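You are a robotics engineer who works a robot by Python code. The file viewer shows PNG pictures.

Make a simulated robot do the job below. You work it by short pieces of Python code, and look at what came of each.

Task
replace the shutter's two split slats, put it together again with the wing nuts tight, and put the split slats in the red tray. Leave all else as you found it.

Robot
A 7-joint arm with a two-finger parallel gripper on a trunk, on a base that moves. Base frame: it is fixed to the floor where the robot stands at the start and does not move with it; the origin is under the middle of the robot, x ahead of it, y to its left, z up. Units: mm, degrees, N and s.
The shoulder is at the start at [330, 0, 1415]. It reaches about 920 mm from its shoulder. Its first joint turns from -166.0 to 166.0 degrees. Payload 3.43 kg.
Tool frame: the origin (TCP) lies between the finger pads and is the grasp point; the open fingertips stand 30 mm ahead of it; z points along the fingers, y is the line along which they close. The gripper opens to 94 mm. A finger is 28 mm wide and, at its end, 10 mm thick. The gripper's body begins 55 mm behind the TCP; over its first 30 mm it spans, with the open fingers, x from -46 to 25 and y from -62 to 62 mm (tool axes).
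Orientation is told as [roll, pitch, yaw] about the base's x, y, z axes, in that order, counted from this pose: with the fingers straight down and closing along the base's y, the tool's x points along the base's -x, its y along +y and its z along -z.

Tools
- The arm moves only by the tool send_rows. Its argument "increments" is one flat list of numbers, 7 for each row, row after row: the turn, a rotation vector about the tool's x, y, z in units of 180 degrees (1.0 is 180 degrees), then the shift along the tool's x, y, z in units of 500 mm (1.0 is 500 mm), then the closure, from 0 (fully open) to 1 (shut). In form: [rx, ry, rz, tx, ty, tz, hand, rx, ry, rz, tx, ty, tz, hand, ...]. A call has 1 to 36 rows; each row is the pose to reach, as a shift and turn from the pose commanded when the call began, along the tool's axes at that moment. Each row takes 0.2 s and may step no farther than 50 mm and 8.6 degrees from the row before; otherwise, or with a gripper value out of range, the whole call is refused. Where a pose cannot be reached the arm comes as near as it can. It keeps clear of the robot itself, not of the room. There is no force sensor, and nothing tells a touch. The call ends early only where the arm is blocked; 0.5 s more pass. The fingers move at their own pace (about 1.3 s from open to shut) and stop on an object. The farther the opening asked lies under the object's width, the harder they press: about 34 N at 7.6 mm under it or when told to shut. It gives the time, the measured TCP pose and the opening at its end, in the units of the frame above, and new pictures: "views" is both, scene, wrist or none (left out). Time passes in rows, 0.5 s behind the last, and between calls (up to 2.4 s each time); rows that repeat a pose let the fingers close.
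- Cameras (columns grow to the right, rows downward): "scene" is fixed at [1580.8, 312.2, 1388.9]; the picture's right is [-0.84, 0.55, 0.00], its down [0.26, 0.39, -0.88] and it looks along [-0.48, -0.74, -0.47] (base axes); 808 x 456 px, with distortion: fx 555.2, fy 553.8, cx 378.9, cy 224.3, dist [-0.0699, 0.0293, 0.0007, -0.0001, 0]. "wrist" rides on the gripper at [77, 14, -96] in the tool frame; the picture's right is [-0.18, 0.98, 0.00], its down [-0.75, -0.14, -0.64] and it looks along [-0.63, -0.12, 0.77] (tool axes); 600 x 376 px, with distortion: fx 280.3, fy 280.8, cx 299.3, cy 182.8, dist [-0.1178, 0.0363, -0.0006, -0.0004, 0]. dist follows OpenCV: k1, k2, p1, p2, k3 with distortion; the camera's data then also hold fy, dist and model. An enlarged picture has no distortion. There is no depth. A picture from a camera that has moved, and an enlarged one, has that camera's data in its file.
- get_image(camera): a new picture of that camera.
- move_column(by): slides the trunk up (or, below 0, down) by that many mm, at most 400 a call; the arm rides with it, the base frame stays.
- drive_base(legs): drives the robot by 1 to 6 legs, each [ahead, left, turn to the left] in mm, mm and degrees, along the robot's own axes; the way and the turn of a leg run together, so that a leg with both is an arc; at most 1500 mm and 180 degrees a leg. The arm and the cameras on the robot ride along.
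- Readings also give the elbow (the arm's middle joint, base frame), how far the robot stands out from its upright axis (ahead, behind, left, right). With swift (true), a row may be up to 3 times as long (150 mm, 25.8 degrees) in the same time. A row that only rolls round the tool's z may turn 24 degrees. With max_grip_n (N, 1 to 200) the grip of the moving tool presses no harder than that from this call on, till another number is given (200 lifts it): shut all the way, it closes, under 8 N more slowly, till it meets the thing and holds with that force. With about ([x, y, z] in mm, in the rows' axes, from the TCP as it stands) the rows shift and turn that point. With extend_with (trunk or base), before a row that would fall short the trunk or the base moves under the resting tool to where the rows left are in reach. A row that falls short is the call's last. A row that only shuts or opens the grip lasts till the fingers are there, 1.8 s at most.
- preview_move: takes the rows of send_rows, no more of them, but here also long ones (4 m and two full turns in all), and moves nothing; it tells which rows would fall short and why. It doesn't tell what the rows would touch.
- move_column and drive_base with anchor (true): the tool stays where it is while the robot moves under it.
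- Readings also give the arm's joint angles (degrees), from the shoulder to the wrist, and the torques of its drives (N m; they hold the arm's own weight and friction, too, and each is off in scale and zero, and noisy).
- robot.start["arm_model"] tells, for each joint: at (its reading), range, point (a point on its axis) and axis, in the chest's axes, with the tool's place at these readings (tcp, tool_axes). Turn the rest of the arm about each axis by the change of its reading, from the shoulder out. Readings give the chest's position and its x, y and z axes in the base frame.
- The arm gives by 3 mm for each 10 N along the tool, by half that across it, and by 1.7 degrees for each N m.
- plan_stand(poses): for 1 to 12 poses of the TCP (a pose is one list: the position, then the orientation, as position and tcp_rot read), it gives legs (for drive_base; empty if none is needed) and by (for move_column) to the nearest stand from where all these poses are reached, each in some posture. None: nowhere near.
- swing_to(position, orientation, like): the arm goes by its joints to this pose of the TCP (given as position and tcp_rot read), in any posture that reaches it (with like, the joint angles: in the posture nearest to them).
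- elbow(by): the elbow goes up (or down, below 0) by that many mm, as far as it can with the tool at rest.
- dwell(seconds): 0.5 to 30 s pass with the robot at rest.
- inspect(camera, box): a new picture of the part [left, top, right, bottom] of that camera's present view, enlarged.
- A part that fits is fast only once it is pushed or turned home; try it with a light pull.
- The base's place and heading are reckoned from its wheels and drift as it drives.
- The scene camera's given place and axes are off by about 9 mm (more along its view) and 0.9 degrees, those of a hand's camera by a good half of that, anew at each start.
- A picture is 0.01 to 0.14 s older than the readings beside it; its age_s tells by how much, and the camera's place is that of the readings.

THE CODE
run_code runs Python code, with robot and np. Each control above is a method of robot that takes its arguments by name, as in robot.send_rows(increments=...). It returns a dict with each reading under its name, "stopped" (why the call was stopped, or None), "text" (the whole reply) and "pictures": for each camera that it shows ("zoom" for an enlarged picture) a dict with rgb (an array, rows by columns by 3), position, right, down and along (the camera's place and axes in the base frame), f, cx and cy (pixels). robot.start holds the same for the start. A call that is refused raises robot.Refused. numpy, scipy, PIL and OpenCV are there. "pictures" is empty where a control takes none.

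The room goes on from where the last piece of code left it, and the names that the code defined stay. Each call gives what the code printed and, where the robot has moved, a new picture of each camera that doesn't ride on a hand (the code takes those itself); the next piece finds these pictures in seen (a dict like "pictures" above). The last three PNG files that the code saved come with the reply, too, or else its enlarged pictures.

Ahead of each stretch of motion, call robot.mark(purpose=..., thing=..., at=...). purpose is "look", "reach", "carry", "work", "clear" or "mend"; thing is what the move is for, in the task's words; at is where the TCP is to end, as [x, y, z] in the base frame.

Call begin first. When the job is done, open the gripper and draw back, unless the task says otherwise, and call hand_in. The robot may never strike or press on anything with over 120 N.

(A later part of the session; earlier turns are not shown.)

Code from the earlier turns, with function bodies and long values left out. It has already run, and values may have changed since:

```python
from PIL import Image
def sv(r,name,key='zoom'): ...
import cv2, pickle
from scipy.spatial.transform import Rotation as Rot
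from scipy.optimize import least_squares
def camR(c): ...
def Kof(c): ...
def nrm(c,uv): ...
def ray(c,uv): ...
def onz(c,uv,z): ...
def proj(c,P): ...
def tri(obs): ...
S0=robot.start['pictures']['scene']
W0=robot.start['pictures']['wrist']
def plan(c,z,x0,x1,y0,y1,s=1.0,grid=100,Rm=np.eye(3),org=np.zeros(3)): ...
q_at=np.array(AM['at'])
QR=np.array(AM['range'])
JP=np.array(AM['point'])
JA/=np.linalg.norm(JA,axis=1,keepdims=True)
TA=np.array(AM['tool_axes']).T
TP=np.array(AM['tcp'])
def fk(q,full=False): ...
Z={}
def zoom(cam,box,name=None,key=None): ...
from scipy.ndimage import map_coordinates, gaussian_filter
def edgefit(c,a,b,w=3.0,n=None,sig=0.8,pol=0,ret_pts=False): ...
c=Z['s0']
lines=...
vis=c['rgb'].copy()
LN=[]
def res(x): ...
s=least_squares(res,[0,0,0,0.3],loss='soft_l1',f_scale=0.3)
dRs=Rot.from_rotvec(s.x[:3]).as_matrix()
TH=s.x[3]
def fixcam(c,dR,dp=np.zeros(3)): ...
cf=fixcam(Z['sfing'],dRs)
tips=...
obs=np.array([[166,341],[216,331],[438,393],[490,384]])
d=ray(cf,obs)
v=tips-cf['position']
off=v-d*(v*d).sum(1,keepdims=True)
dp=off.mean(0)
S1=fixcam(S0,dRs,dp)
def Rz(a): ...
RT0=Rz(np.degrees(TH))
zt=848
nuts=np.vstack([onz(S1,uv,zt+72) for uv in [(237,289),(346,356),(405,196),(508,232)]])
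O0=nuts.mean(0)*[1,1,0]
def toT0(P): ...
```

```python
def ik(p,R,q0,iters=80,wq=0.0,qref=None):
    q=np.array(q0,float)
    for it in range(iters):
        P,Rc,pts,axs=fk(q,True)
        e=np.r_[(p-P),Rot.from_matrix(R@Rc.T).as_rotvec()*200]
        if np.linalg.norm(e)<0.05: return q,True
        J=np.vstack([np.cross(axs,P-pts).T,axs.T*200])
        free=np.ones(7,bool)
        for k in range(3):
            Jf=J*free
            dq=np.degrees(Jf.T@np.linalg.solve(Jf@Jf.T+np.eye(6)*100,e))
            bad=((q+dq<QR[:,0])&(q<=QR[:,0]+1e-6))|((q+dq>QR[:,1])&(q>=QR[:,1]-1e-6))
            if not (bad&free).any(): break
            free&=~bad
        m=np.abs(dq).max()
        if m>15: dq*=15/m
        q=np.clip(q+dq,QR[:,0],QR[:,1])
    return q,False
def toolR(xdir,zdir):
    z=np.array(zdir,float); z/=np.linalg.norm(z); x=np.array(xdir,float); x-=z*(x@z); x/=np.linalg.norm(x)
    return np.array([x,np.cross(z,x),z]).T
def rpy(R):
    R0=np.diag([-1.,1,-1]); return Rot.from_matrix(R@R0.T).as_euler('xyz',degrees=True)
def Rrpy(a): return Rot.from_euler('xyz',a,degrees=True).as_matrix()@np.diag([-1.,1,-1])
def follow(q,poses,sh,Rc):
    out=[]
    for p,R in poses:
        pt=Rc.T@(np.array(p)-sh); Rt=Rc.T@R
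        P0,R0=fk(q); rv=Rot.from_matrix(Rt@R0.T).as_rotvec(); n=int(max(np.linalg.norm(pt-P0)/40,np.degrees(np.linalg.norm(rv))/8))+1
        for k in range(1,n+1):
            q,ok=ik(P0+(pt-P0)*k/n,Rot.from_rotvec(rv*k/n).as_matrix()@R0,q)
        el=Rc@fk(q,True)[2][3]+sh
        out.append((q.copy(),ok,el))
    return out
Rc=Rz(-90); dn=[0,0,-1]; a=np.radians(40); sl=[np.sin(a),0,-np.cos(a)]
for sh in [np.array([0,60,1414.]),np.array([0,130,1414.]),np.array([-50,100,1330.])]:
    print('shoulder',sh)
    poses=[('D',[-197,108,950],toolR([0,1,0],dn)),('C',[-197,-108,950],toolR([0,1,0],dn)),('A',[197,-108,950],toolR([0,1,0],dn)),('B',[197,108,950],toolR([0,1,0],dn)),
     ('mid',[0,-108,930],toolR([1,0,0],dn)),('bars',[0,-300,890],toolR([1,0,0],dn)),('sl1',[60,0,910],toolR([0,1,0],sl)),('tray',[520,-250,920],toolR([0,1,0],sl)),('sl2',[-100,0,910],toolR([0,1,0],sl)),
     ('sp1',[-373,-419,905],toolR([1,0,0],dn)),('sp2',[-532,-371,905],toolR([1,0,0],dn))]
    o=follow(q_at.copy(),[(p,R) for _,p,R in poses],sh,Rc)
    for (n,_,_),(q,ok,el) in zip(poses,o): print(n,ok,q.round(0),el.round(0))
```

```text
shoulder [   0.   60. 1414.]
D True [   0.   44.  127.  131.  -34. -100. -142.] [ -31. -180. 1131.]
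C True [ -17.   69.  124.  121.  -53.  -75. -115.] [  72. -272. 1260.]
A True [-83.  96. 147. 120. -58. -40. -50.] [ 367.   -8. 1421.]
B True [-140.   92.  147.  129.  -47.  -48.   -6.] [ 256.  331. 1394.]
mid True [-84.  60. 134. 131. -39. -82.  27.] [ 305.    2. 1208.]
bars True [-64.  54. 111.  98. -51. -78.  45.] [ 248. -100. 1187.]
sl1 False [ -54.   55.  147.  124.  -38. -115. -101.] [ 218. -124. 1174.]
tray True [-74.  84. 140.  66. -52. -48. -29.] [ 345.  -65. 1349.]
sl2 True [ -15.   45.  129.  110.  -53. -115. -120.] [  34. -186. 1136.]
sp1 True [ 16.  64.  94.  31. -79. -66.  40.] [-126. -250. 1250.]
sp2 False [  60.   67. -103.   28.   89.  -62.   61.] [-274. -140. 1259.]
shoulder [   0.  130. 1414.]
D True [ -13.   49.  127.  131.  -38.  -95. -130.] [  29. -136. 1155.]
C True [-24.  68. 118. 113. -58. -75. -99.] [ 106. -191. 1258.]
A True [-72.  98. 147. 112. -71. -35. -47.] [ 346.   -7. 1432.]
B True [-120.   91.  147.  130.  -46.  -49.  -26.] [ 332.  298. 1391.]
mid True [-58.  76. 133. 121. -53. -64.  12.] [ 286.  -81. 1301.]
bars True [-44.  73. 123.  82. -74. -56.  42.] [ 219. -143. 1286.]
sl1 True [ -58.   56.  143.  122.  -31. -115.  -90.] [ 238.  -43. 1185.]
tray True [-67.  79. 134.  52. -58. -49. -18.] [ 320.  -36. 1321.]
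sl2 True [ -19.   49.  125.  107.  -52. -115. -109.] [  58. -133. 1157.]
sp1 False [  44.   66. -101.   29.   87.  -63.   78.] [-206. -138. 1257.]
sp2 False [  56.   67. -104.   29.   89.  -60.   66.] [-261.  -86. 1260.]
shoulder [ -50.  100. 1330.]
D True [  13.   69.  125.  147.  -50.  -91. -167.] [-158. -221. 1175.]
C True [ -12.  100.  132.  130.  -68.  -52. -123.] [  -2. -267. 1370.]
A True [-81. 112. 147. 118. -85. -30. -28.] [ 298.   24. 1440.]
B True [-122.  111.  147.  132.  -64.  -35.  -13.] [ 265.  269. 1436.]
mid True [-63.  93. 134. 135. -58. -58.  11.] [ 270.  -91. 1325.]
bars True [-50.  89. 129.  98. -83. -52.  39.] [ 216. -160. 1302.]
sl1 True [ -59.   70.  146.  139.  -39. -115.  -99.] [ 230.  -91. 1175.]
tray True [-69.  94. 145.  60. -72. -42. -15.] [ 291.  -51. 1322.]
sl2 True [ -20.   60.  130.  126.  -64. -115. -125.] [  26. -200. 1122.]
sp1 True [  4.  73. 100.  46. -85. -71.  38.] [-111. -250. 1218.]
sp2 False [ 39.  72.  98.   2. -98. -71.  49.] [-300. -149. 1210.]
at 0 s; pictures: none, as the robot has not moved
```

```python
def rodr(a,t):
    c,s=np.cos(t),np.sin(t);x,y,z=a;C=1-c
    return np.array([[c+x*x*C,x*y*C-z*s,x*z*C+y*s],[y*x*C+z*s,c+y*y*C,y*z*C-x*s],[z*x*C-y*s,z*y*C+x*s,c+z*z*C]])
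def fk(q,full=False):
    R=np.eye(3);t=np.zeros(3);pts=[];axs=[]
    for i in range(7):
        pts.append(R@JP[i]+t); axs.append(R@JA[i])
        Ri=rodr(JA[i],np.radians(q[i]-q_at[i]))
        t=t+R@(JP[i]-Ri@JP[i]); R=R@Ri
    if full: return R@TP+t,R@TA,np.array(pts),np.array(axs)
    return R@TP+t,R@TA
def margin(q): return np.minimum(q-QR[:,0],QR[:,1]-q)
def best_null(p,R,q,steps=40):
    q,ok=ik(p,R,q)
    if not ok: return q,False
    def cost(q): return np.sum(np.exp(-margin(q)[:6]/15))
    st=6
    for it in range(steps):
        P,Rc_,pts,axs=fk(q,True); J=np.vstack([np.cross(axs,P-pts).T,axs.T*200]); n=np.linalg.svd(J)[2][-1]
        imp=False
        for sg in (1,-1):
            q2,ok=ik(p,R,np.clip(q+sg*st*n,QR[:,0],QR[:,1]),iters=10)
            if ok and cost(q2)<cost(q): q=q2;imp=True;break
        if not imp:
            st/=2
            if st<1: break
    return q,True
def study(sh,seed,poses,Rc=Rz(-90)):
    for n,p,R,h in poses:
        s_=np.array([sh[0],sh[1],h]); pt=Rc.T@(np.array(p)-s_); Rt=Rc.T@R
        best=None
        for dq1 in (0,50,-50,100):
          for q7 in (0,120,-120):
            q0=np.array(seed,float); q0[0]+=dq1; q0[6]=q7
            q,ok=ik(pt,Rt,q0,iters=40)
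            if ok and np.sign(q[2])==np.sign(seed[2]) and np.sign(q[5])==np.sign(seed[5]) and q[1]>0: best=q;break
          if best is not None: break
        if best is None: print('  ',n,'none'); continue
        q,ok=best_null(pt,Rt,best); print('  ',n,q.round(0),'el',(Rc@fk(q,True)[2][3]+s_).round(0),'m',margin(q)[:6].min().round(0))
Y=[0,1,0];X_=[1,0,0]
poses=[('D',[-197,108,950],toolR(Y,dn),1414),('Dhi',[-197,108,1000],toolR(Y,dn),1414),('C',[-197,-108,950],toolR(Y,dn),1414),('A',[197,-108,950],toolR(Y,dn),1414),('B',[197,108,950],toolR(Y,dn),1414),
     ('mid',[0,108,980],toolR(X_,dn),1414),('bars',[0,-350,890],toolR(X_,dn),1414),('sl1',[60,0,910],toolR(Y,sl),1414),('sl2',[-100,0,910],toolR(Y,sl),1414),('tray',[530,-250,910],toolR(Y,[0.77,0,-0.64]),1280),
     ('sp1',[-373,-419,905],toolR(X_,dn),1280),('sp2',[-532,-371,905],toolR(X_,dn),1280)]
import time; t0=time.time()
for sh in [(-110,140)]:
    for seed in ([-30,60,115,110,-55,-80,0],[40,60,-115,110,55,-80,0],[40,60,-115,110,-125,80,0]):
        print(sh,seed); study(sh,seed,poses)
print(time.time()-t0)
```

```text
(-110, 140) [-30, 60, 115, 110, -55, -80, 0]
   D [ -15.   65.  146.  142.  -31.  -82. -144.] el [ -44. -178. 1232.] m 1.0
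   Dhi none
   C [-50.  65. 121. 121. -52. -79. -81.] el [ 123.  -94. 1241.] m 26.0
   A [-108.   66.  110.   98.  -63.  -76.    2.] el [ 220.  207. 1253.] m 37.0
   B [-140.   78.  125.  113.  -62.  -64.   17.] el [ 144.  394. 1313.] m 22.0
   mid [-137.   77.  142.  144.  -39.  -75.   69.] el [ 149.  383. 1300.] m 3.0
   bars [-56.  57.  95.  67. -60. -73.  73.] el [ 123.  -64. 1207.] m 42.0
   sl1 [ -83.   65.  144.  125.  -19. -106.  -67.] el [ 209.   81. 1231.] m 3.0
   sl2 [ -24.   66.  143.  115.  -56.  -97. -115.] el [   1. -167. 1234.] m 4.0
   tray [-30.  50. -57.  64.  52. -46.  74.] el [  64. -101. 1055.] m 62.0
   sp1 [ -4.  74.  91.  50. -79. -79.  43.] el [-120. -219. 1180.] m 36.0
   sp2 [ 21.  71.  70.  29. -64. -82.  42.] el [-270. -178. 1170.] m 27.0
(-110, 140) [40, 60, -115, 110, 55, -80, 0]
   D none
   Dhi none
   C [  96.   60. -136.  137.   37.  -87.   56.] el [-418.  148. 1204.] m 10.0
   A [  10.   62. -118.  118.   52.  -82.  119.] el [-131. -179. 1224.] m 29.0
   B [ -12.   60. -129.  131.   42.  -86.  156.] el [ -16. -155. 1207.] m 16.0
   mid none
   bars [  33.   54. -104.   88.   53.  -77.  154.] el [-242. -126. 1189.] m 38.0
   sl1 none
   sl2 none
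   tray [-30.  50. -57.  64.  52. -46.  74.] el [  64. -101. 1055.] m 62.0
   sp1 [ 58.  76. -98.  76.  78. -79. 111.] el [-392.  -83. 1182.] m 36.0
   sp2 [ 63.  75. -94.  58.  79. -79.  86.] el [-411.  -57. 1182.] m 36.0
(-110, 140) [40, 60, -115, 110, -125, 80, 0]
   D [ 139.   71. -147.  142. -148.   76. -159.] el [-349.  384. 1264.] m 0.0
   Dhi none
   C [  87.   68. -123.  121. -127.   76. -135.] el [-444.   89. 1256.] m 24.0
   A [   5.   68. -111.   98. -116.   74.  -78.] el [-102. -200. 1263.] m 36.0
   B [ -21.   68. -118.  113. -122.   75.  -36.] el [  39. -164. 1259.] m 29.0
   mid [   4.   70. -139.  144. -142.   82.   64.] el [-106. -199. 1259.] m 3.0
   bars [  29.   62. -103.   66. -113.   68.  -45.] el [-234. -160. 1231.] m 44.0
   sl1 [  76.   55. -145.  120. -132.   36. -119.] el [-382.   50. 1176.] m 2.0
   sl2 [ 145.   44. -142.  114. -113.   81.  172.] el [-264.  323. 1128.] m 5.0
   tray [ -28.   58.  -68.   39.  -91.   36. -137.] el [  70. -129. 1096.] m 37.0
   sp1 [ 55.  76. -95.  50. -97.  77. -93.] el [-381.  -98. 1188.] m 38.0
   sp2 [  58.   75.  -88.   28.  -98.   78. -120.] el [-396.  -80. 1186.] m 26.0
3.778062105178833
at 0 s; pictures: none, as the robot has not moved
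```

```python
def mk(hA=1414,hbar=1300):
  return [('D',[-197,108,950],toolR(Y,dn),1414),('Dhi',[-197,108,1020],toolR(Y,dn),1414),('C',[-197,-108,950],toolR(Y,dn),1414),('A',[197,-108,950],toolR(Y,dn),hA),('B',[197,108,950],toolR(Y,dn),hA),
     ('mid',[0,108,980],toolR(X_,dn),1414),('bars',[0,-300,890],toolR(X_,dn),hbar),('sl1',[60,0,910],toolR(Y,sl),1414),('sl2',[-100,0,910],toolR(Y,sl),1414),('sl2hi',[-170,0,990],toolR(Y,sl),1414),('tray',[530,-250,910],toolR(Y,[0.77,0,-0.64]),1280),
     ('sp1',[-373,-419,905],toolR(X_,dn),1300),('sp2',[-532,-371,905],toolR(X_,dn),1300)]
for sh,hA in [((-30,270),1414),((-340,190),1340)]:
    for seed in ([-30,60,115,110,-55,-80,0],):
        print(sh,seed); study(sh,seed,mk(hA))
```

```text
(-30, 270) [-30, 60, 115, 110, -55, -80, 0]
   D [ -27.   65.  125.  125.  -49.  -79. -110.] el [  89.  -37. 1240.] m 22.0
   Dhi [ -22.   75.  120.  133.  -59.  -80. -118.] el [  71.  -71. 1302.] m 14.0
   C [-31.  65. 107.  95. -63. -77. -70.] el [ 112.  -31. 1247.] m 38.0
   A [-83.  65. 105.  89. -65. -76. -13.] el [ 296.  193. 1250.] m 39.0
   B [-120.   69.  122.  118.  -55.  -75.   -9.] el [ 279.  411. 1261.] m 25.0
   mid [-86.  69. 131. 138. -45. -82.  26.] el [ 305.  218. 1259.] m 9.0
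   bars [-39.  71.  95.  62. -75. -77.  65.] el [ 163.  -24. 1176.] m 38.0
   sl1 [-45.  71. 134. 107. -47. -97. -82.] el [ 193.   10. 1267.] m 13.0
   sl2 [-14.  70. 130.  95. -66. -95. -96.] el [  25.  -67. 1265.] m 17.0
   sl2hi [  -2.   81.  127.   98.  -82.  -94. -102.] el [ -47.  -94. 1335.] m 20.0
   tray [-23.  58. -55.  48.  75. -48.  49.] el [ 126.  -17. 1101.] m 46.0
   sp1 none
   sp2 none
(-340, 190) [-30, 60, 115, 110, -55, -80, 0]
   D [-129.   72.  136.  134.  -43.  -74.  -20.] el [ -55.  385. 1272.] m 11.0
   Dhi [-126.   79.  129.  143.  -52.  -77.  -25.] el [ -31.  378. 1323.] m 4.0
   C [-89.  66. 115. 110. -58. -77. -30.] el [  -9.  149. 1247.] m 32.0
   A [-91.  73.  91.  50. -77. -78.  40.] el [  15.  157. 1230.] m 37.0
   B [-122.   74.   99.   72.  -77.  -77.   47.] el [ -18.  346. 1235.] m 38.0
   mid [-133.   76.  117.  109.  -67.  -71.  107.] el [ -58.  410. 1307.] m 30.0
   bars [-67.  71.  92.  54. -75. -77. 101.] el [ -33.   19. 1177.] m 38.0
   sl1 [-122.   54.  114.  106.   -8.  -80.   -3.] el [ -74.  315. 1185.] m 33.0
   sl2 [-103.   60.  131.  120.   -9. -100.  -36.] el [ -34.  234. 1205.] m 15.0
   sl2hi [ -64.   81.  138.  130.  -42. -101.  -81.] el [ -25.   10. 1331.] m 9.0
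   tray none
   sp1 [-27.  72.  90.  51. -76. -78.  65.] el [-212. -141. 1185.] m 37.0
   sp2 [-14.  72.  93.  57. -77. -78.  46.] el [-289. -161. 1186.] m 37.0
at 0 s; pictures: none, as the robot has not moved
```

```python
tgtT=np.array([-30,600,0.]); tgt=RT0@tgtT+O0
th=np.radians(np.degrees(TH)-90); c0=tgt[:2]-np.array([-1.7,0.8])
V=np.array([[np.sin(th),-(1-np.cos(th))],[1-np.cos(th),np.sin(th)]])/th
v=np.linalg.solve(V,c0); print(tgt,np.degrees(th),v)
robot.mark(purpose='reach',thing='shutter',at=list(RT0@np.array([-412,123,1156.])+O0))
r=robot.drive_base(legs=[[float(v[0]),float(v[1]),float(np.degrees(th))]]); print(r['text'])
LAST=r
r2=robot.get_image(camera='wrist'); sv(r2,'w.png','wrist')
```

```text
[977.46 276.73   0.  ] -73.44537146721984 [664.41 864.64]
clock: 7.5
position: [569.3, -301.3, 1155.1]
tcp_rot: [0.0, -0.1, -31.8]
opening: 94.1
joint angles: [13.8, 64.4, 77.1, 110.2, -69.1, -109.8, -117.4]
joint torques: [0.08, 15.7, -7.0, 0.96, -0.94, -0.04, 0.02]
elbow: [852.6, -167.9, 1262.2]
trunk travel left (down, up): [-610.0, 0.0]
robot x, y, heading: [362.6, 275.7, -31.8]
stands out: [732.0, 450.0, 314.0, 463.0]
chest position: [643.4, 100.2, 1414.2]
chest axes: [[0.8493, -0.528, -0.0002], [0.528, 0.8493, 0.0001], [0.0001, -0.0001, 1.0]]
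stopped in leg 1: the robot was blocked (the scanner: something stands in the base's way); the commanded pose is now the measured one
at 8 s; pictures: scene, w.png
```

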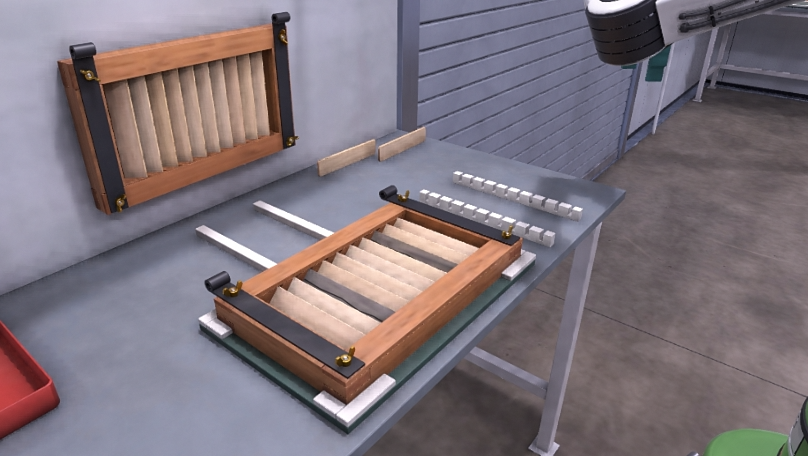

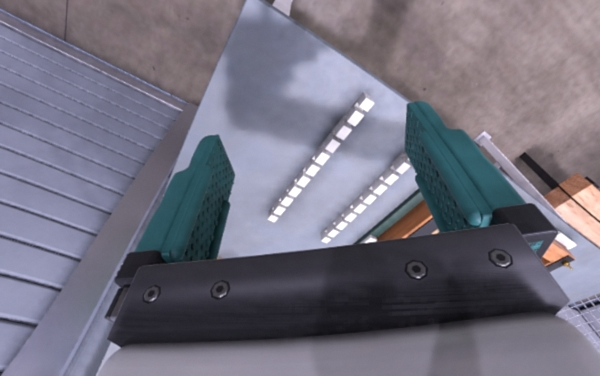

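```python
W1=r2['pictures']['wrist']
c=zoom('wrist',[400,90,600,376],'z1.png','w1a')
c=zoom('scene',[600,330,808,456],'z2.png')
c=zoom('wrist',[300,0,600,188],'z3.png')
for uv in [(570,205),(525,155),(590,320),(485,135),(285,5)]:
    print(uv,[toT0(onz(W1,uv,z))[0] for z in (0,400,850)])
print(toT0([362.6,275.7,0]))
for uv in [(590,320),(585,200),(560,100),(560,220)]:
    print(uv,[toT0(onz(W0,uv,z))[0] for z in (0,400,850)])
```

```text
(570, 205) [array([1612.96,  119.2 ,    0.  ]), array([897.08, 154.08, 400.  ]), array([ 91.71, 193.31, 850.  ])]
(525, 155) [array([917.05, 176.48,   0.  ]), array([423.56, 193.05, 400.  ]), array([-131.63,  211.69,  850.  ])]
(590, 320) [array([3938.08, -710.93,    0.  ]), array([2479.17, -410.77,  400.  ]), array([837.89, -73.1 , 850.  ])]
(485, 135) [array([591.17, 126.17,   0.  ]), array([201.82, 158.82, 400.  ]), array([-236.21,  195.55,  850.  ])]
(285, 5) [array([-602.92,   79.74,    0.  ]), array([-610.69,  127.22,  400.  ]), array([-619.42,  180.64,  850.  ])]
[-619.67  774.21    0.  ]
(590, 320) [array([3617.24, 1771.15,    0.  ]), array([2216.57, 1251.72,  400.  ]), array([640.82, 667.36, 850.  ])]
(585, 200) [array([1191.61, 1334.21,    0.  ]), array([566.28, 954.45, 400.  ]), array([-137.22,  527.21,  850.  ])]
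(560, 100) [array([ 283.87, 1086.05,    0.  ]), array([-51.31, 785.61, 400.  ]), array([-428.39,  447.61,  850.  ])]
(560, 220) [array([1343.12, 1195.08,    0.  ]), array([669.36, 859.79, 400.  ]), array([-88.63, 482.58, 850.  ])]
at 8 s; pictures: z1.png, z2.png, z3.png
```

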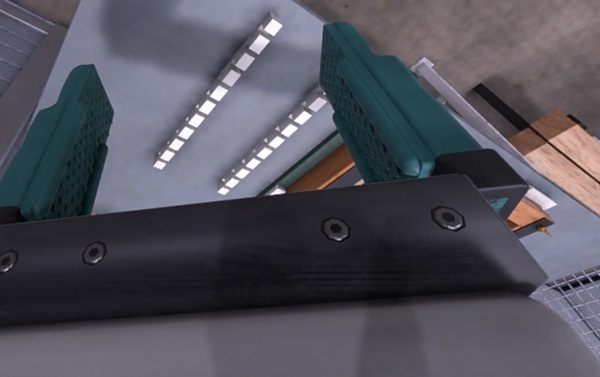

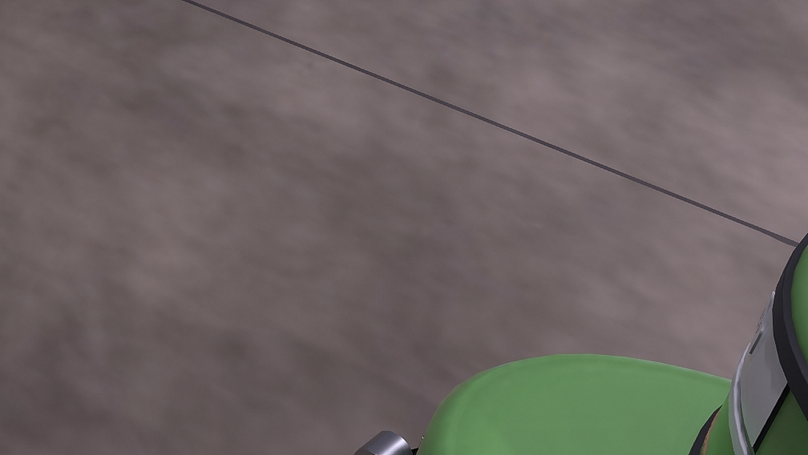

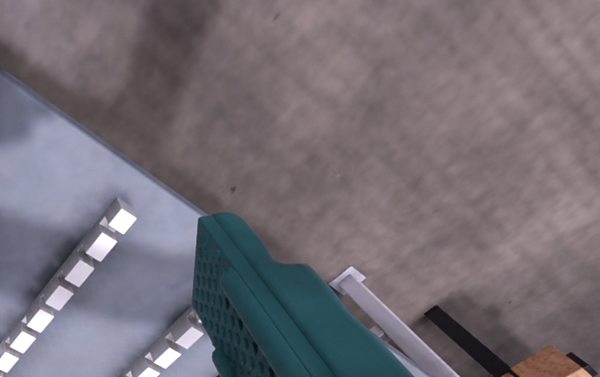

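```python
Image.fromarray(plan(W0,0,-1200,2000,-300,1800,0.35,grid=200,Rm=RT0,org=O0)).save('p1.png')
Image.fromarray(plan(W1,0,-1200,2000,-300,1800,0.35,grid=200,Rm=RT0,org=O0)).save('p2.png')
Image.fromarray(W0['rgb'][:,400:]).resize((600,1128),Image.LANCZOS).save('p3.png')
```

```text
at 8 s; pictures: p1.png, p2.png, p3.png
```

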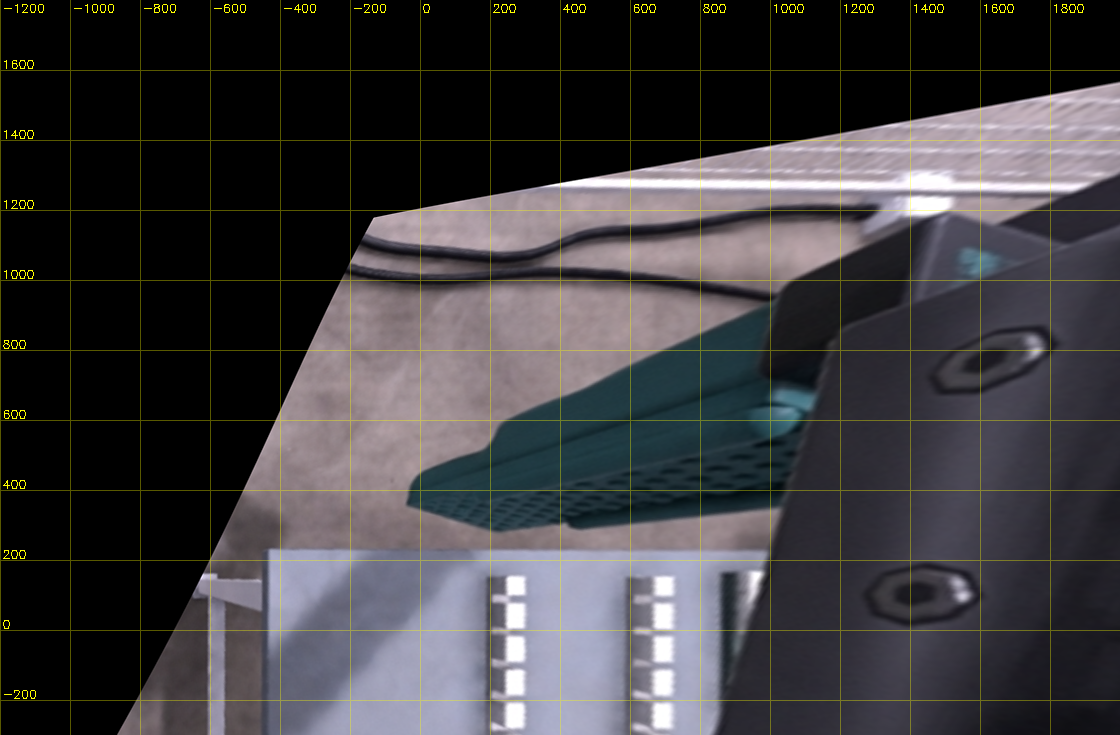

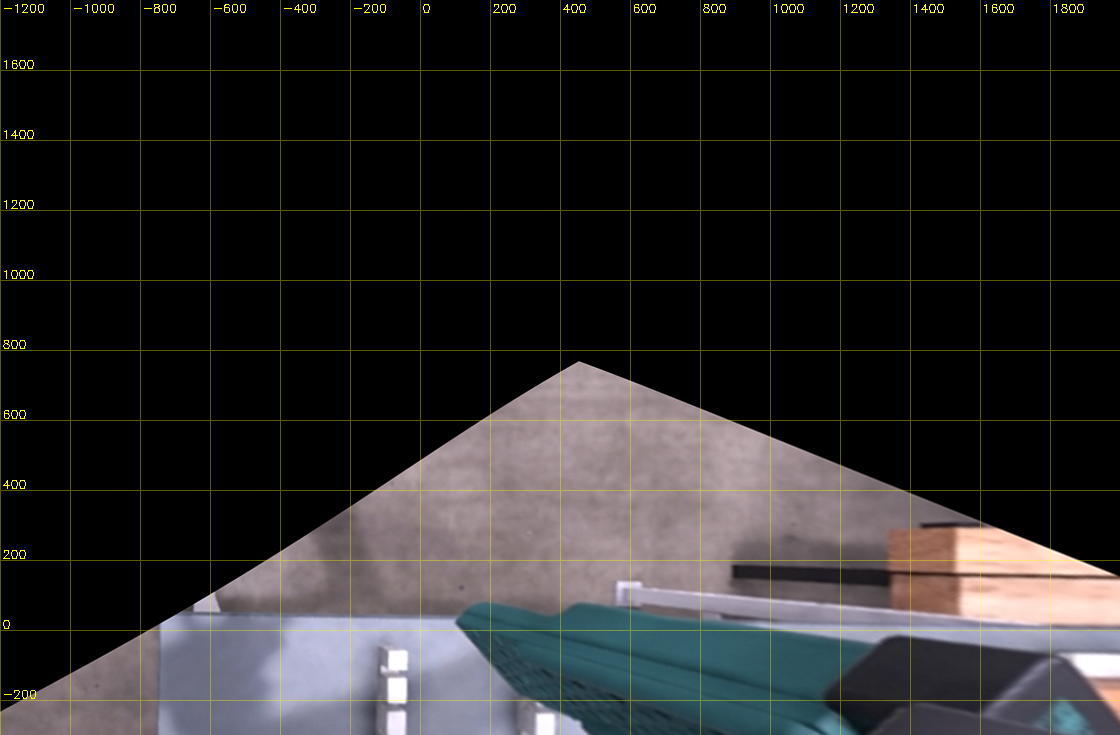

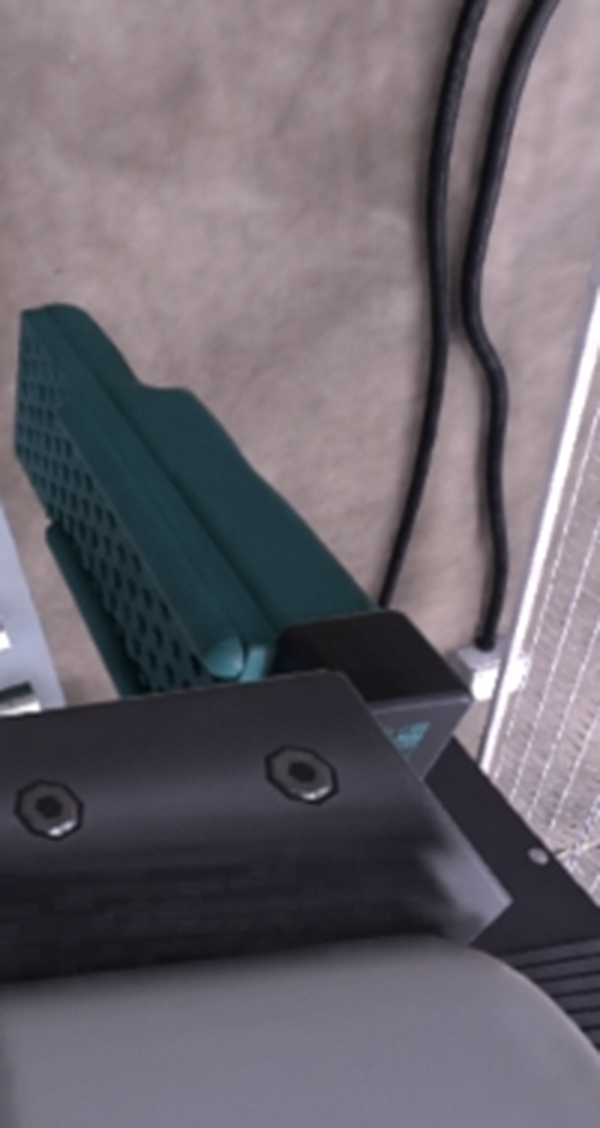

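```python
def legto(cur,tgt):
    th=np.radians(tgt[2]-cur[2]); d=Rz(-cur[2])[:2,:2]@(np.array(tgt[:2])-np.array(cur[:2]))
    if abs(th)>1e-4:
        V=np.array([[np.sin(th),-(1-np.cos(th))],[1-np.cos(th),np.sin(th)]])/th; d=np.linalg.solve(V,d)
    return [float(d[0]),float(d[1]),float(np.degrees(th))]
cur=np.array(LAST['robot x, y, heading'])
hd=np.degrees(TH)-70; shp=RT0@np.array([-30,270,0.])+O0; ctr=shp[:2]-330*np.array([np.cos(np.radians(hd)),np.sin(np.radians(hd))])
mid=np.r_[cur[:2]+0.45*(ctr-cur[:2]),cur[2]]
legs=[legto(cur,mid),legto(mid,np.r_[ctr,hd])]; print(legs,ctr,hd)
robot.mark(purpose='reach',thing='shutter',at=list(np.r_[ctr,0]+Rz(hd)@np.array([478,-382,1155.])))
r=robot.drive_base(legs=legs); print(r['text']); LAST=r
r2=robot.get_image(camera='wrist'); sv(r2,'w.png','wrist')
```

```text
[[207.85290968034508, 102.29072524748148, 0.0], [227.39822970889756, 171.51797883836133, -21.645371467219842]] [874.95 225.49] -53.44537146721984
clock: 13.5
position: [684.8, -314.5, 1155.5]
tcp_rot: [0.0, -0.1, -31.9]
opening: 94.1
joint angles: [13.8, 64.4, 77.1, 110.2, -69.1, -109.8, -117.4]
joint torques: [-0.04, 15.41, -7.1, 1.13, -0.9, -0.09, 0.1]
elbow: [971.3, -177.6, 1262.9]
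trunk travel left (down, up): [-610.0, 0.0]
robot x, y, heading: [482.0, 260.8, -31.7]
stands out: [732.0, 450.0, 321.0, 463.0]
chest position: [760.6, 89.6, 1414.6]
chest axes: [[0.8486, -0.529, -0.0002], [0.529, 0.8486, 0.0001], [0.0001, -0.0001, 1.0]]
stopped in leg 1: the robot was blocked (the scanner: something stands in the base's way); the commanded pose is now the measured one
at 14 s; pictures: scene, w.png
```

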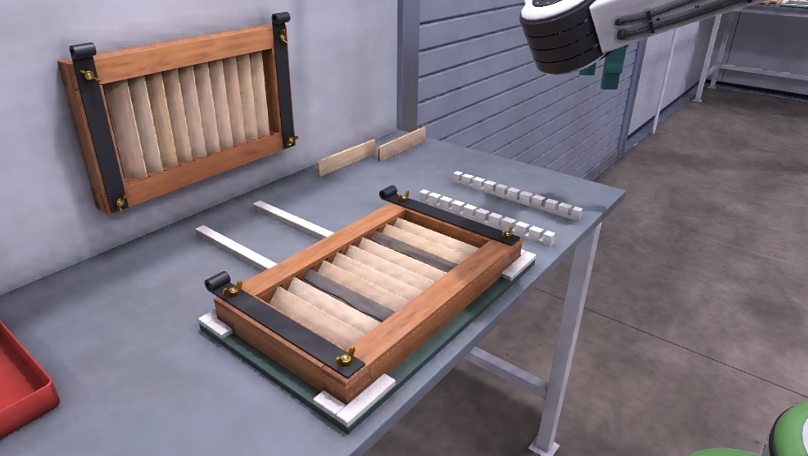

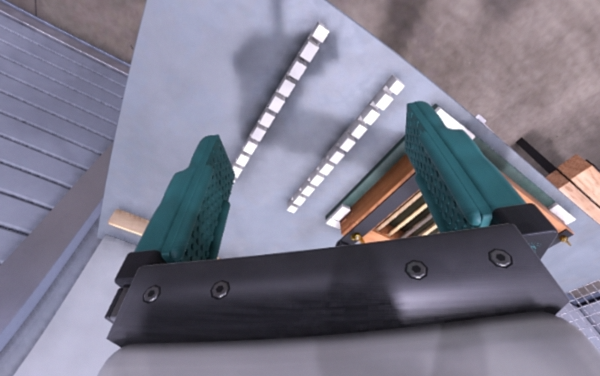

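```python
cur=np.array(LAST['robot x, y, heading']); print(toT0([cur[0],cur[1],0]),cur[2]-np.degrees(TH))
t20=[-np.sin(np.radians(20)),0,-np.cos(np.radians(20))]
def mk2():
  return [('D',[-197,108,945],toolR(Y,dn),1414),('Dhi',[-197,108,990],toolR(Y,dn),1414),('C',[-197,-108,950],toolR(Y,dn),1414),('A',[197,-108,950],toolR(Y,dn),1414),('B',[197,108,950],toolR(Y,dn),1414),
     ('mid',[0,108,975],toolR(X_,dn),1414),('strap',[-197,-20,980],toolR(Y,dn),1414),('bars',[0,-300,890],toolR(X_,dn),1414),('sl1',[60,0,910],toolR(Y,sl),1414),('sl2',[-100,0,910],toolR(Y,sl),1414),('sl2hi',[-170,0,990],toolR(Y,sl),1414),('tray',[520,-250,910],toolR(Y,[0.77,0,-0.64]),1250),
     ('sp1',[-340,-419,905],toolR(X_,dn),1250),('sp2',[-490,-371,905],toolR(X_,dn),1250),('sp1t',[-340,-419,905],toolR(X_,t20),1250),('sp2t',[-490,-371,905],toolR(X_,t20),1250)]
for sh in [(-120,220),(-110,195)]:
    print(sh); study(sh,[-60,60,115,110,-55,-80,0],mk2(),Rc=Rz(-48))
```

```text
[-509.46  725.9     0.  ] -48.25462853278016
(-120, 220)
   D [  -5.   65.  139.  137.  -37.  -81. -106.] el [ 100.  -19. 1232.] m 8.0
   Dhi [  -0.   70.  134.  143.  -43.  -83. -112.] el [  88.  -49. 1262.] m 4.0
   C [ -8.  65. 114. 109. -58. -78. -68.] el [ 109.  -19. 1244.] m 33.0
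   A [-52.  65. 103.  86. -65. -76.   2.] el [ 214.  209. 1249.] m 39.0
   B [-91.  65. 114. 109. -58. -78.  15.] el [ 144.  422. 1246.] m 33.0
   mid [-81.  68. 132. 137. -45. -82.  64.] el [ 176.  380. 1254.] m 10.0
   strap [ -9.  70. 121. 126. -55. -79. -84.] el [ 124.  -20. 1267.] m 21.0
   bars [ -9.  57.  91.  58. -61. -73.  78.] el [  96.   -5. 1211.] m 42.0
   sl1 [ -30.   68.  136.  116.  -29. -100.  -66.] el [ 190.   93. 1252.] m 11.0
   sl2 [ 12.  69. 137. 109. -56. -97. -99.] el [  25.  -85. 1258.] m 10.0
   sl2hi [  28.   80.  132.  114.  -74.  -95. -110.] el [ -60. -137. 1325.] m 15.0
   tray [  9.  62. -57.  43.  73. -44.  57.] el [  91.  -46. 1096.] m 41.0
   sp1 [ 46.  70.  50.  26. -46. -88.  66.] el [-173. -134. 1147.] m 24.0
   sp2 none
   sp1t [ 34.  69.  71.  34. -81. -76.  69.] el [-108. -133. 1132.] m 32.0
   sp2t [ 51.  67.  54.  31. -65. -76.  58.] el [-206. -120. 1123.] m 29.0
(-110, 195)
   D [   4.   65.  141.  138.  -35.  -81. -117.] el [  69.  -76. 1231.] m 6.0
   Dhi [   9.   70.  136.  144.  -41.  -84. -123.] el [  53. -102. 1259.] m 3.0
   C [ -7.  65. 116. 112. -56. -78. -73.] el [ 116.  -46. 1243.] m 31.0
   A [-56.  65. 106.  91. -64. -76.   1.] el [ 224.  208. 1250.] m 39.0
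   B [-96.  66. 116. 112. -57. -78.  17.] el [ 135.  420. 1246.] m 31.0
   mid [-88.  68. 135. 140. -41. -82.  67.] el [ 164.  389. 1251.] m 7.0
   strap [ -6.  69. 123. 129. -53. -80. -90.] el [ 123.  -55. 1265.] m 18.0
   bars [-13.  56.  94.  66. -60. -74.  73.] el [ 120.  -12. 1206.] m 41.0
   sl1 [ -31.   68.  139.  119.  -28. -102.  -69.] el [ 200.   72. 1248.] m 8.0
   sl2 [  14.   68.  138.  111.  -56.  -98. -104.] el [  22. -112. 1249.] m 9.0
   sl2hi [  31.   79.  133.  116.  -75.  -95. -115.] el [ -71. -163. 1319.] m 14.0
   tray [ 13.  56. -56.  57.  62. -47.  67.] el [  70.  -70. 1060.] m 55.0
   sp1 [ 40.  76.  85.  36. -78. -82.  56.] el [-134. -167. 1165.] m 33.0
   sp2 [ 69.  64.   6.  31.  -5. -95.  60.] el [-272. -114. 1120.] m 20.0
   sp1t [ 30.  70.  78.  45. -85. -73.  62.] el [ -73. -155. 1129.] m 42.0
   sp2t [ 47.  69.  71.  40. -78. -72.  50.] el [-176. -150. 1127.] m 38.0
at 14 s; pictures: none, as the robot has not moved
```

```python
hd=cur[2]; shp=RT0@np.array([-120,215,0.])+O0; ctr=shp[:2]-330*np.array([np.cos(np.radians(hd)),np.sin(np.radians(hd))])
legs=[legto(cur,np.r_[ctr,hd])]; print(legs)
robot.mark(purpose='reach',thing='shutter',at=list(np.r_[ctr,0]+Rz(hd)@np.array([478,-382,1155.])))
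r=robot.drive_base(legs=legs); print(r['text']); LAST=r
r2=robot.get_image(camera='wrist'); sv(r2,'w.png','wrist')
```

```text
[[310.50423105172234, -49.58738702827056, 0.0]]
clock: 16.9
position: [914.9, -520.7, 1154.6]
tcp_rot: [0.0, 0.0, -32.4]
opening: 94.1
joint angles: [13.8, 64.4, 77.1, 110.2, -69.1, -109.8, -117.4]
joint torques: [0.26, 15.93, -7.48, 1.53, -0.87, -0.13, 0.07]
elbow: [1201.5, -387.5, 1260.3]
trunk travel left (down, up): [-610.0, 0.0]
robot x, y, heading: [716.2, 58.5, -32.3]
stands out: [732.0, 450.0, 320.0, 463.0]
chest position: [993.6, -120.6, 1414.8]
chest axes: [[0.8443, -0.5359, -0.0002], [0.5359, 0.8443, 0.0001], [0.0001, -0.0002, 1.0]]
at 17 s; pictures: scene, w.png
```

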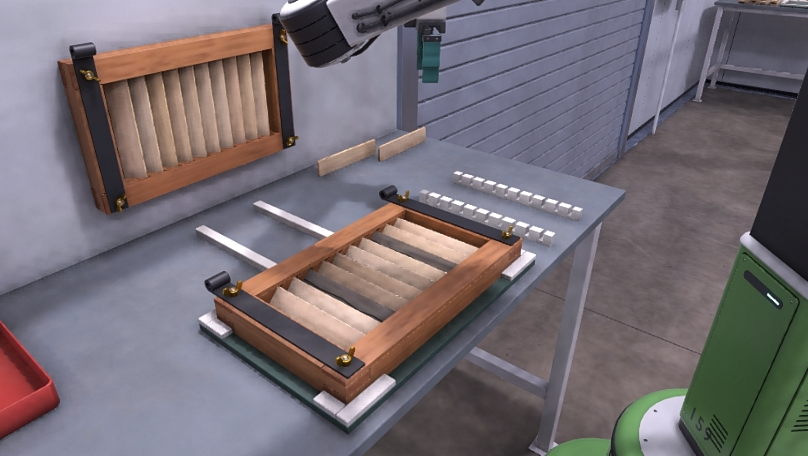

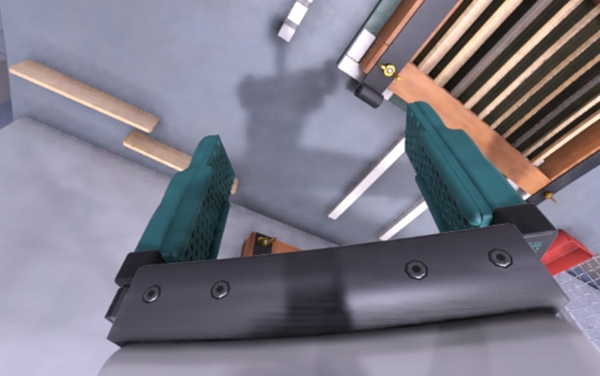

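```python
SN={}
def tilesnap(cam,box,mag):
    # stitched undistorted enlargement of a box of the raw view
    base=robot.get_image(camera=cam)['pictures'][cam]
    H,W=base['rgb'].shape[:2]; tw,th_=W/mag,H/mag
    l,t,r_,b=box; nx=max(1,int(np.ceil((r_-l)/(tw*0.93)))); ny=max(1,int(np.ceil((b-t)/(th_*0.93))))
    xs=np.linspace(l,max(l,r_-tw),nx); ys=np.linspace(t,max(t,b-th_),ny)
    cs=nrm(base,[(l,t),(r_,t),(l,b),(r_,b),((l+r_)/2,t),((l+r_)/2,b),(l,(t+b)/2),(r_,(t+b)/2)])
    f=base['f']*mag; x0,y0=cs[:,0].min(),cs[:,1].min(); Wd=int((cs[:,0].max()-x0)*f); Hd=int((cs[:,1].max()-y0)*f)
    acc=np.zeros((Hd,Wd,3),np.float32); wt=np.zeros((Hd,Wd),np.float32)
    for x in xs:
        for y in ys:
            c=robot.inspect(camera=cam,box=[int(x),int(y),int(min(W,x+tw)),int(min(H,y+th_))])['pictures']['zoom']
            s_=f/c['f']; M=np.array([[s_,0,-x0*f-s_*c['cx']],[0,s_,-y0*f-s_*c['cy']]])
            h,w=c['rgb'].shape[:2]; yy,xx=np.mgrid[:h,:w]; ww=(np.minimum(np.minimum(xx,w-1-xx),np.minimum(yy,h-1-yy)).clip(0,25)/25.).astype(np.float32)
            wi=cv2.warpAffine(ww,M,(Wd,Hd)); acc+=cv2.warpAffine(c['rgb'].astype(np.float32),M,(Wd,Hd),flags=cv2.INTER_CUBIC,borderMode=cv2.BORDER_REPLICATE)*wi[...,None]; wt+=wi
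    o={k:np.array(base[k]) for k in ('position','right','down','along')}
    o.update(rgb=(acc/np.maximum(wt,1e-6)[...,None]).clip(0,255).astype(np.uint8),f=f,cx=-x0*f,cy=-y0*f)
    return o
t0=time.time()
SN['w2']=tilesnap('wrist',[0,0,600,280],3); print(time.time()-t0,SN['w2']['rgb'].shape)
Image.fromarray(SN['w2']['rgb']).save('z1.png')
print({k:(v if k!='pictures' else None) for k,v in LAST.items() if k!='text'})
print(repr(np.array(LAST['position'])), [repr(x) for x in SN['w2']['position']], [repr(x) for x in SN['w2']['right']])
```

```text
13.389309644699097 (925, 1990, 3)
{'stopped': None, 'clock': 16.9, 'position': [914.9, -520.7, 1154.6], 'tcp_rot': [0.0, 0.0, -32.4], 'opening': 94.1, 'joint angles': [13.8, 64.4, 77.1, 110.2, -69.1, -109.8, -117.4], 'joint torques': [0.26, 15.93, -7.48, 1.53, -0.87, -0.13, 0.07], 'elbow': [1201.5, -387.5, 1260.3], 'trunk travel left (down, up)': [-610.0, 0.0], 'robot x, y, heading': [716.2, 58.5, -32.3], 'stands out': [732.0, 450.0, 320.0, 463.0], 'chest position': [993.6, -120.6, 1414.8], 'chest axes': [[0.8443, -0.5359, -0.0002], [0.5359, 0.8443, 0.0001], [0.0001, -0.0002, 1.0]], 'pictures': None}
array([ 914.9, -520.7, 1154.6]) ['np.float64(858.4)', 'np.float64(-469.0)', 'np.float64(1251.9)'] ['np.float64(0.6815)', 'np.float64(0.7318)', 'np.float64(-0.0001)']
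at 17 s; pictures: z1.png
```

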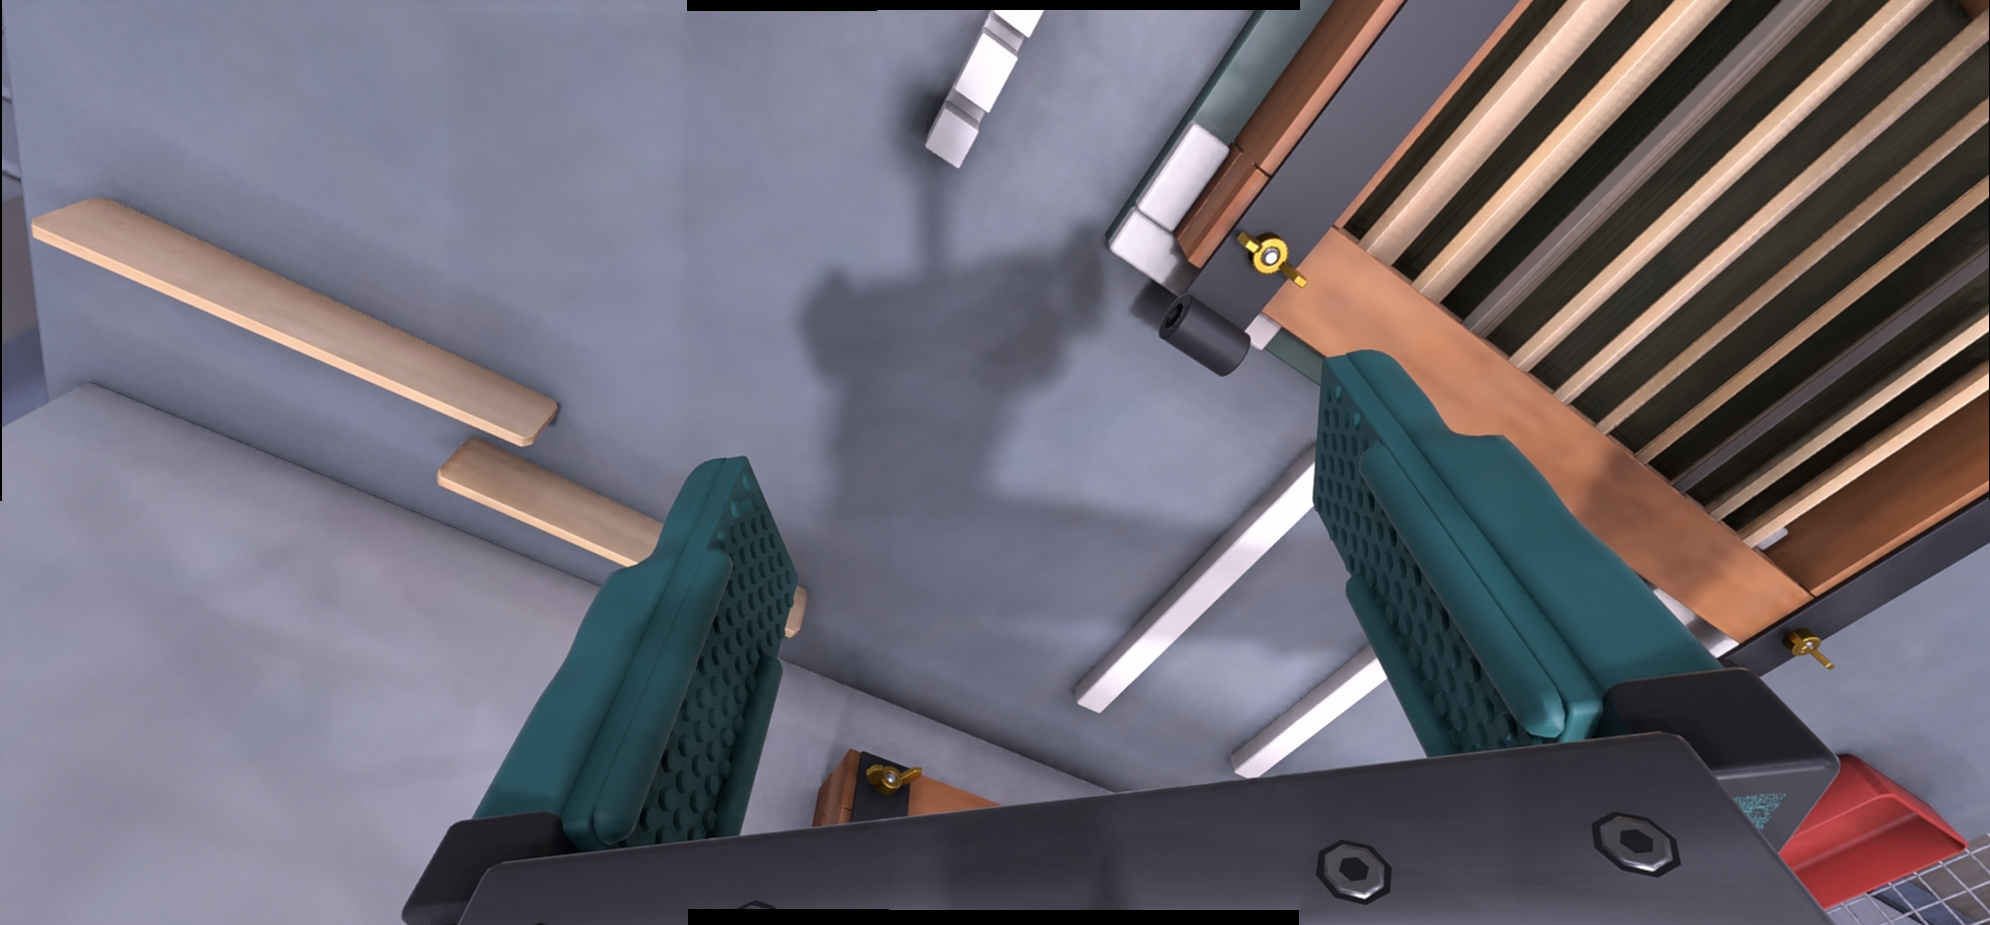

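```python
def show(c,name,box=None,s=1,pts=None,segs=None,grid=0):
    im=c['rgb']
    if box is None: box=(0,0,im.shape[1],im.shape[0])
    l,t,r_,b=[int(v) for v in box]; l=max(l,0);t=max(t,0); im=im[t:b,l:r_]
    im=cv2.resize(im,None,fx=s,fy=s,interpolation=cv2.INTER_CUBIC) if s!=1 else im.copy()
    def T(p): return (int(round(((p[0]-l+0.5)*s-0.5)*16)),int(round(((p[1]-t+0.5)*s-0.5)*16)))
    if grid:
        for gx in range(int(np.ceil(l/grid)*grid),r_,grid):
            x=int((gx-l+0.5)*s); cv2.line(im,(x,0),(x,8),(255,255,0),1); cv2.putText(im,str(gx),(x+2,18),0,0.4,(255,255,0),1)
        for gy in range(int(np.ceil(t/grid)*grid),b,grid):
            y=int((gy-t+0.5)*s); cv2.line(im,(0,y),(8,y),(255,255,0),1); cv2.putText(im,str(gy),(10,y+4),0,0.4,(255,255,0),1)
    if segs is not None:
        for a,b_ in segs:
            if np.abs(np.r_[a,b_]).max()<2e4: cv2.line(im,T(a),T(b_),(0,255,0),1,cv2.LINE_AA,4)
    if pts is not None:
        for p in pts:
            if np.abs(p).max()<2e4: cv2.circle(im,T(p),40,(255,0,0),1,cv2.LINE_AA,4)
    Image.fromarray(im).save(name)
Z['fl']=zoom('wrist',[170,125,270,188]); show(Z['fl'],'z1.png',s=2,grid=50)
Z['fr']=zoom('wrist',[380,95,480,158]); show(Z['fr'],'z2.png',s=2,grid=50)
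Z['nC']=zoom('wrist',[340,45,440,108]); show(Z['nC'],'z3.png',s=2,grid=50)
```

```text
at 17 s; pictures: z1.png, z2.png, z3.png
```

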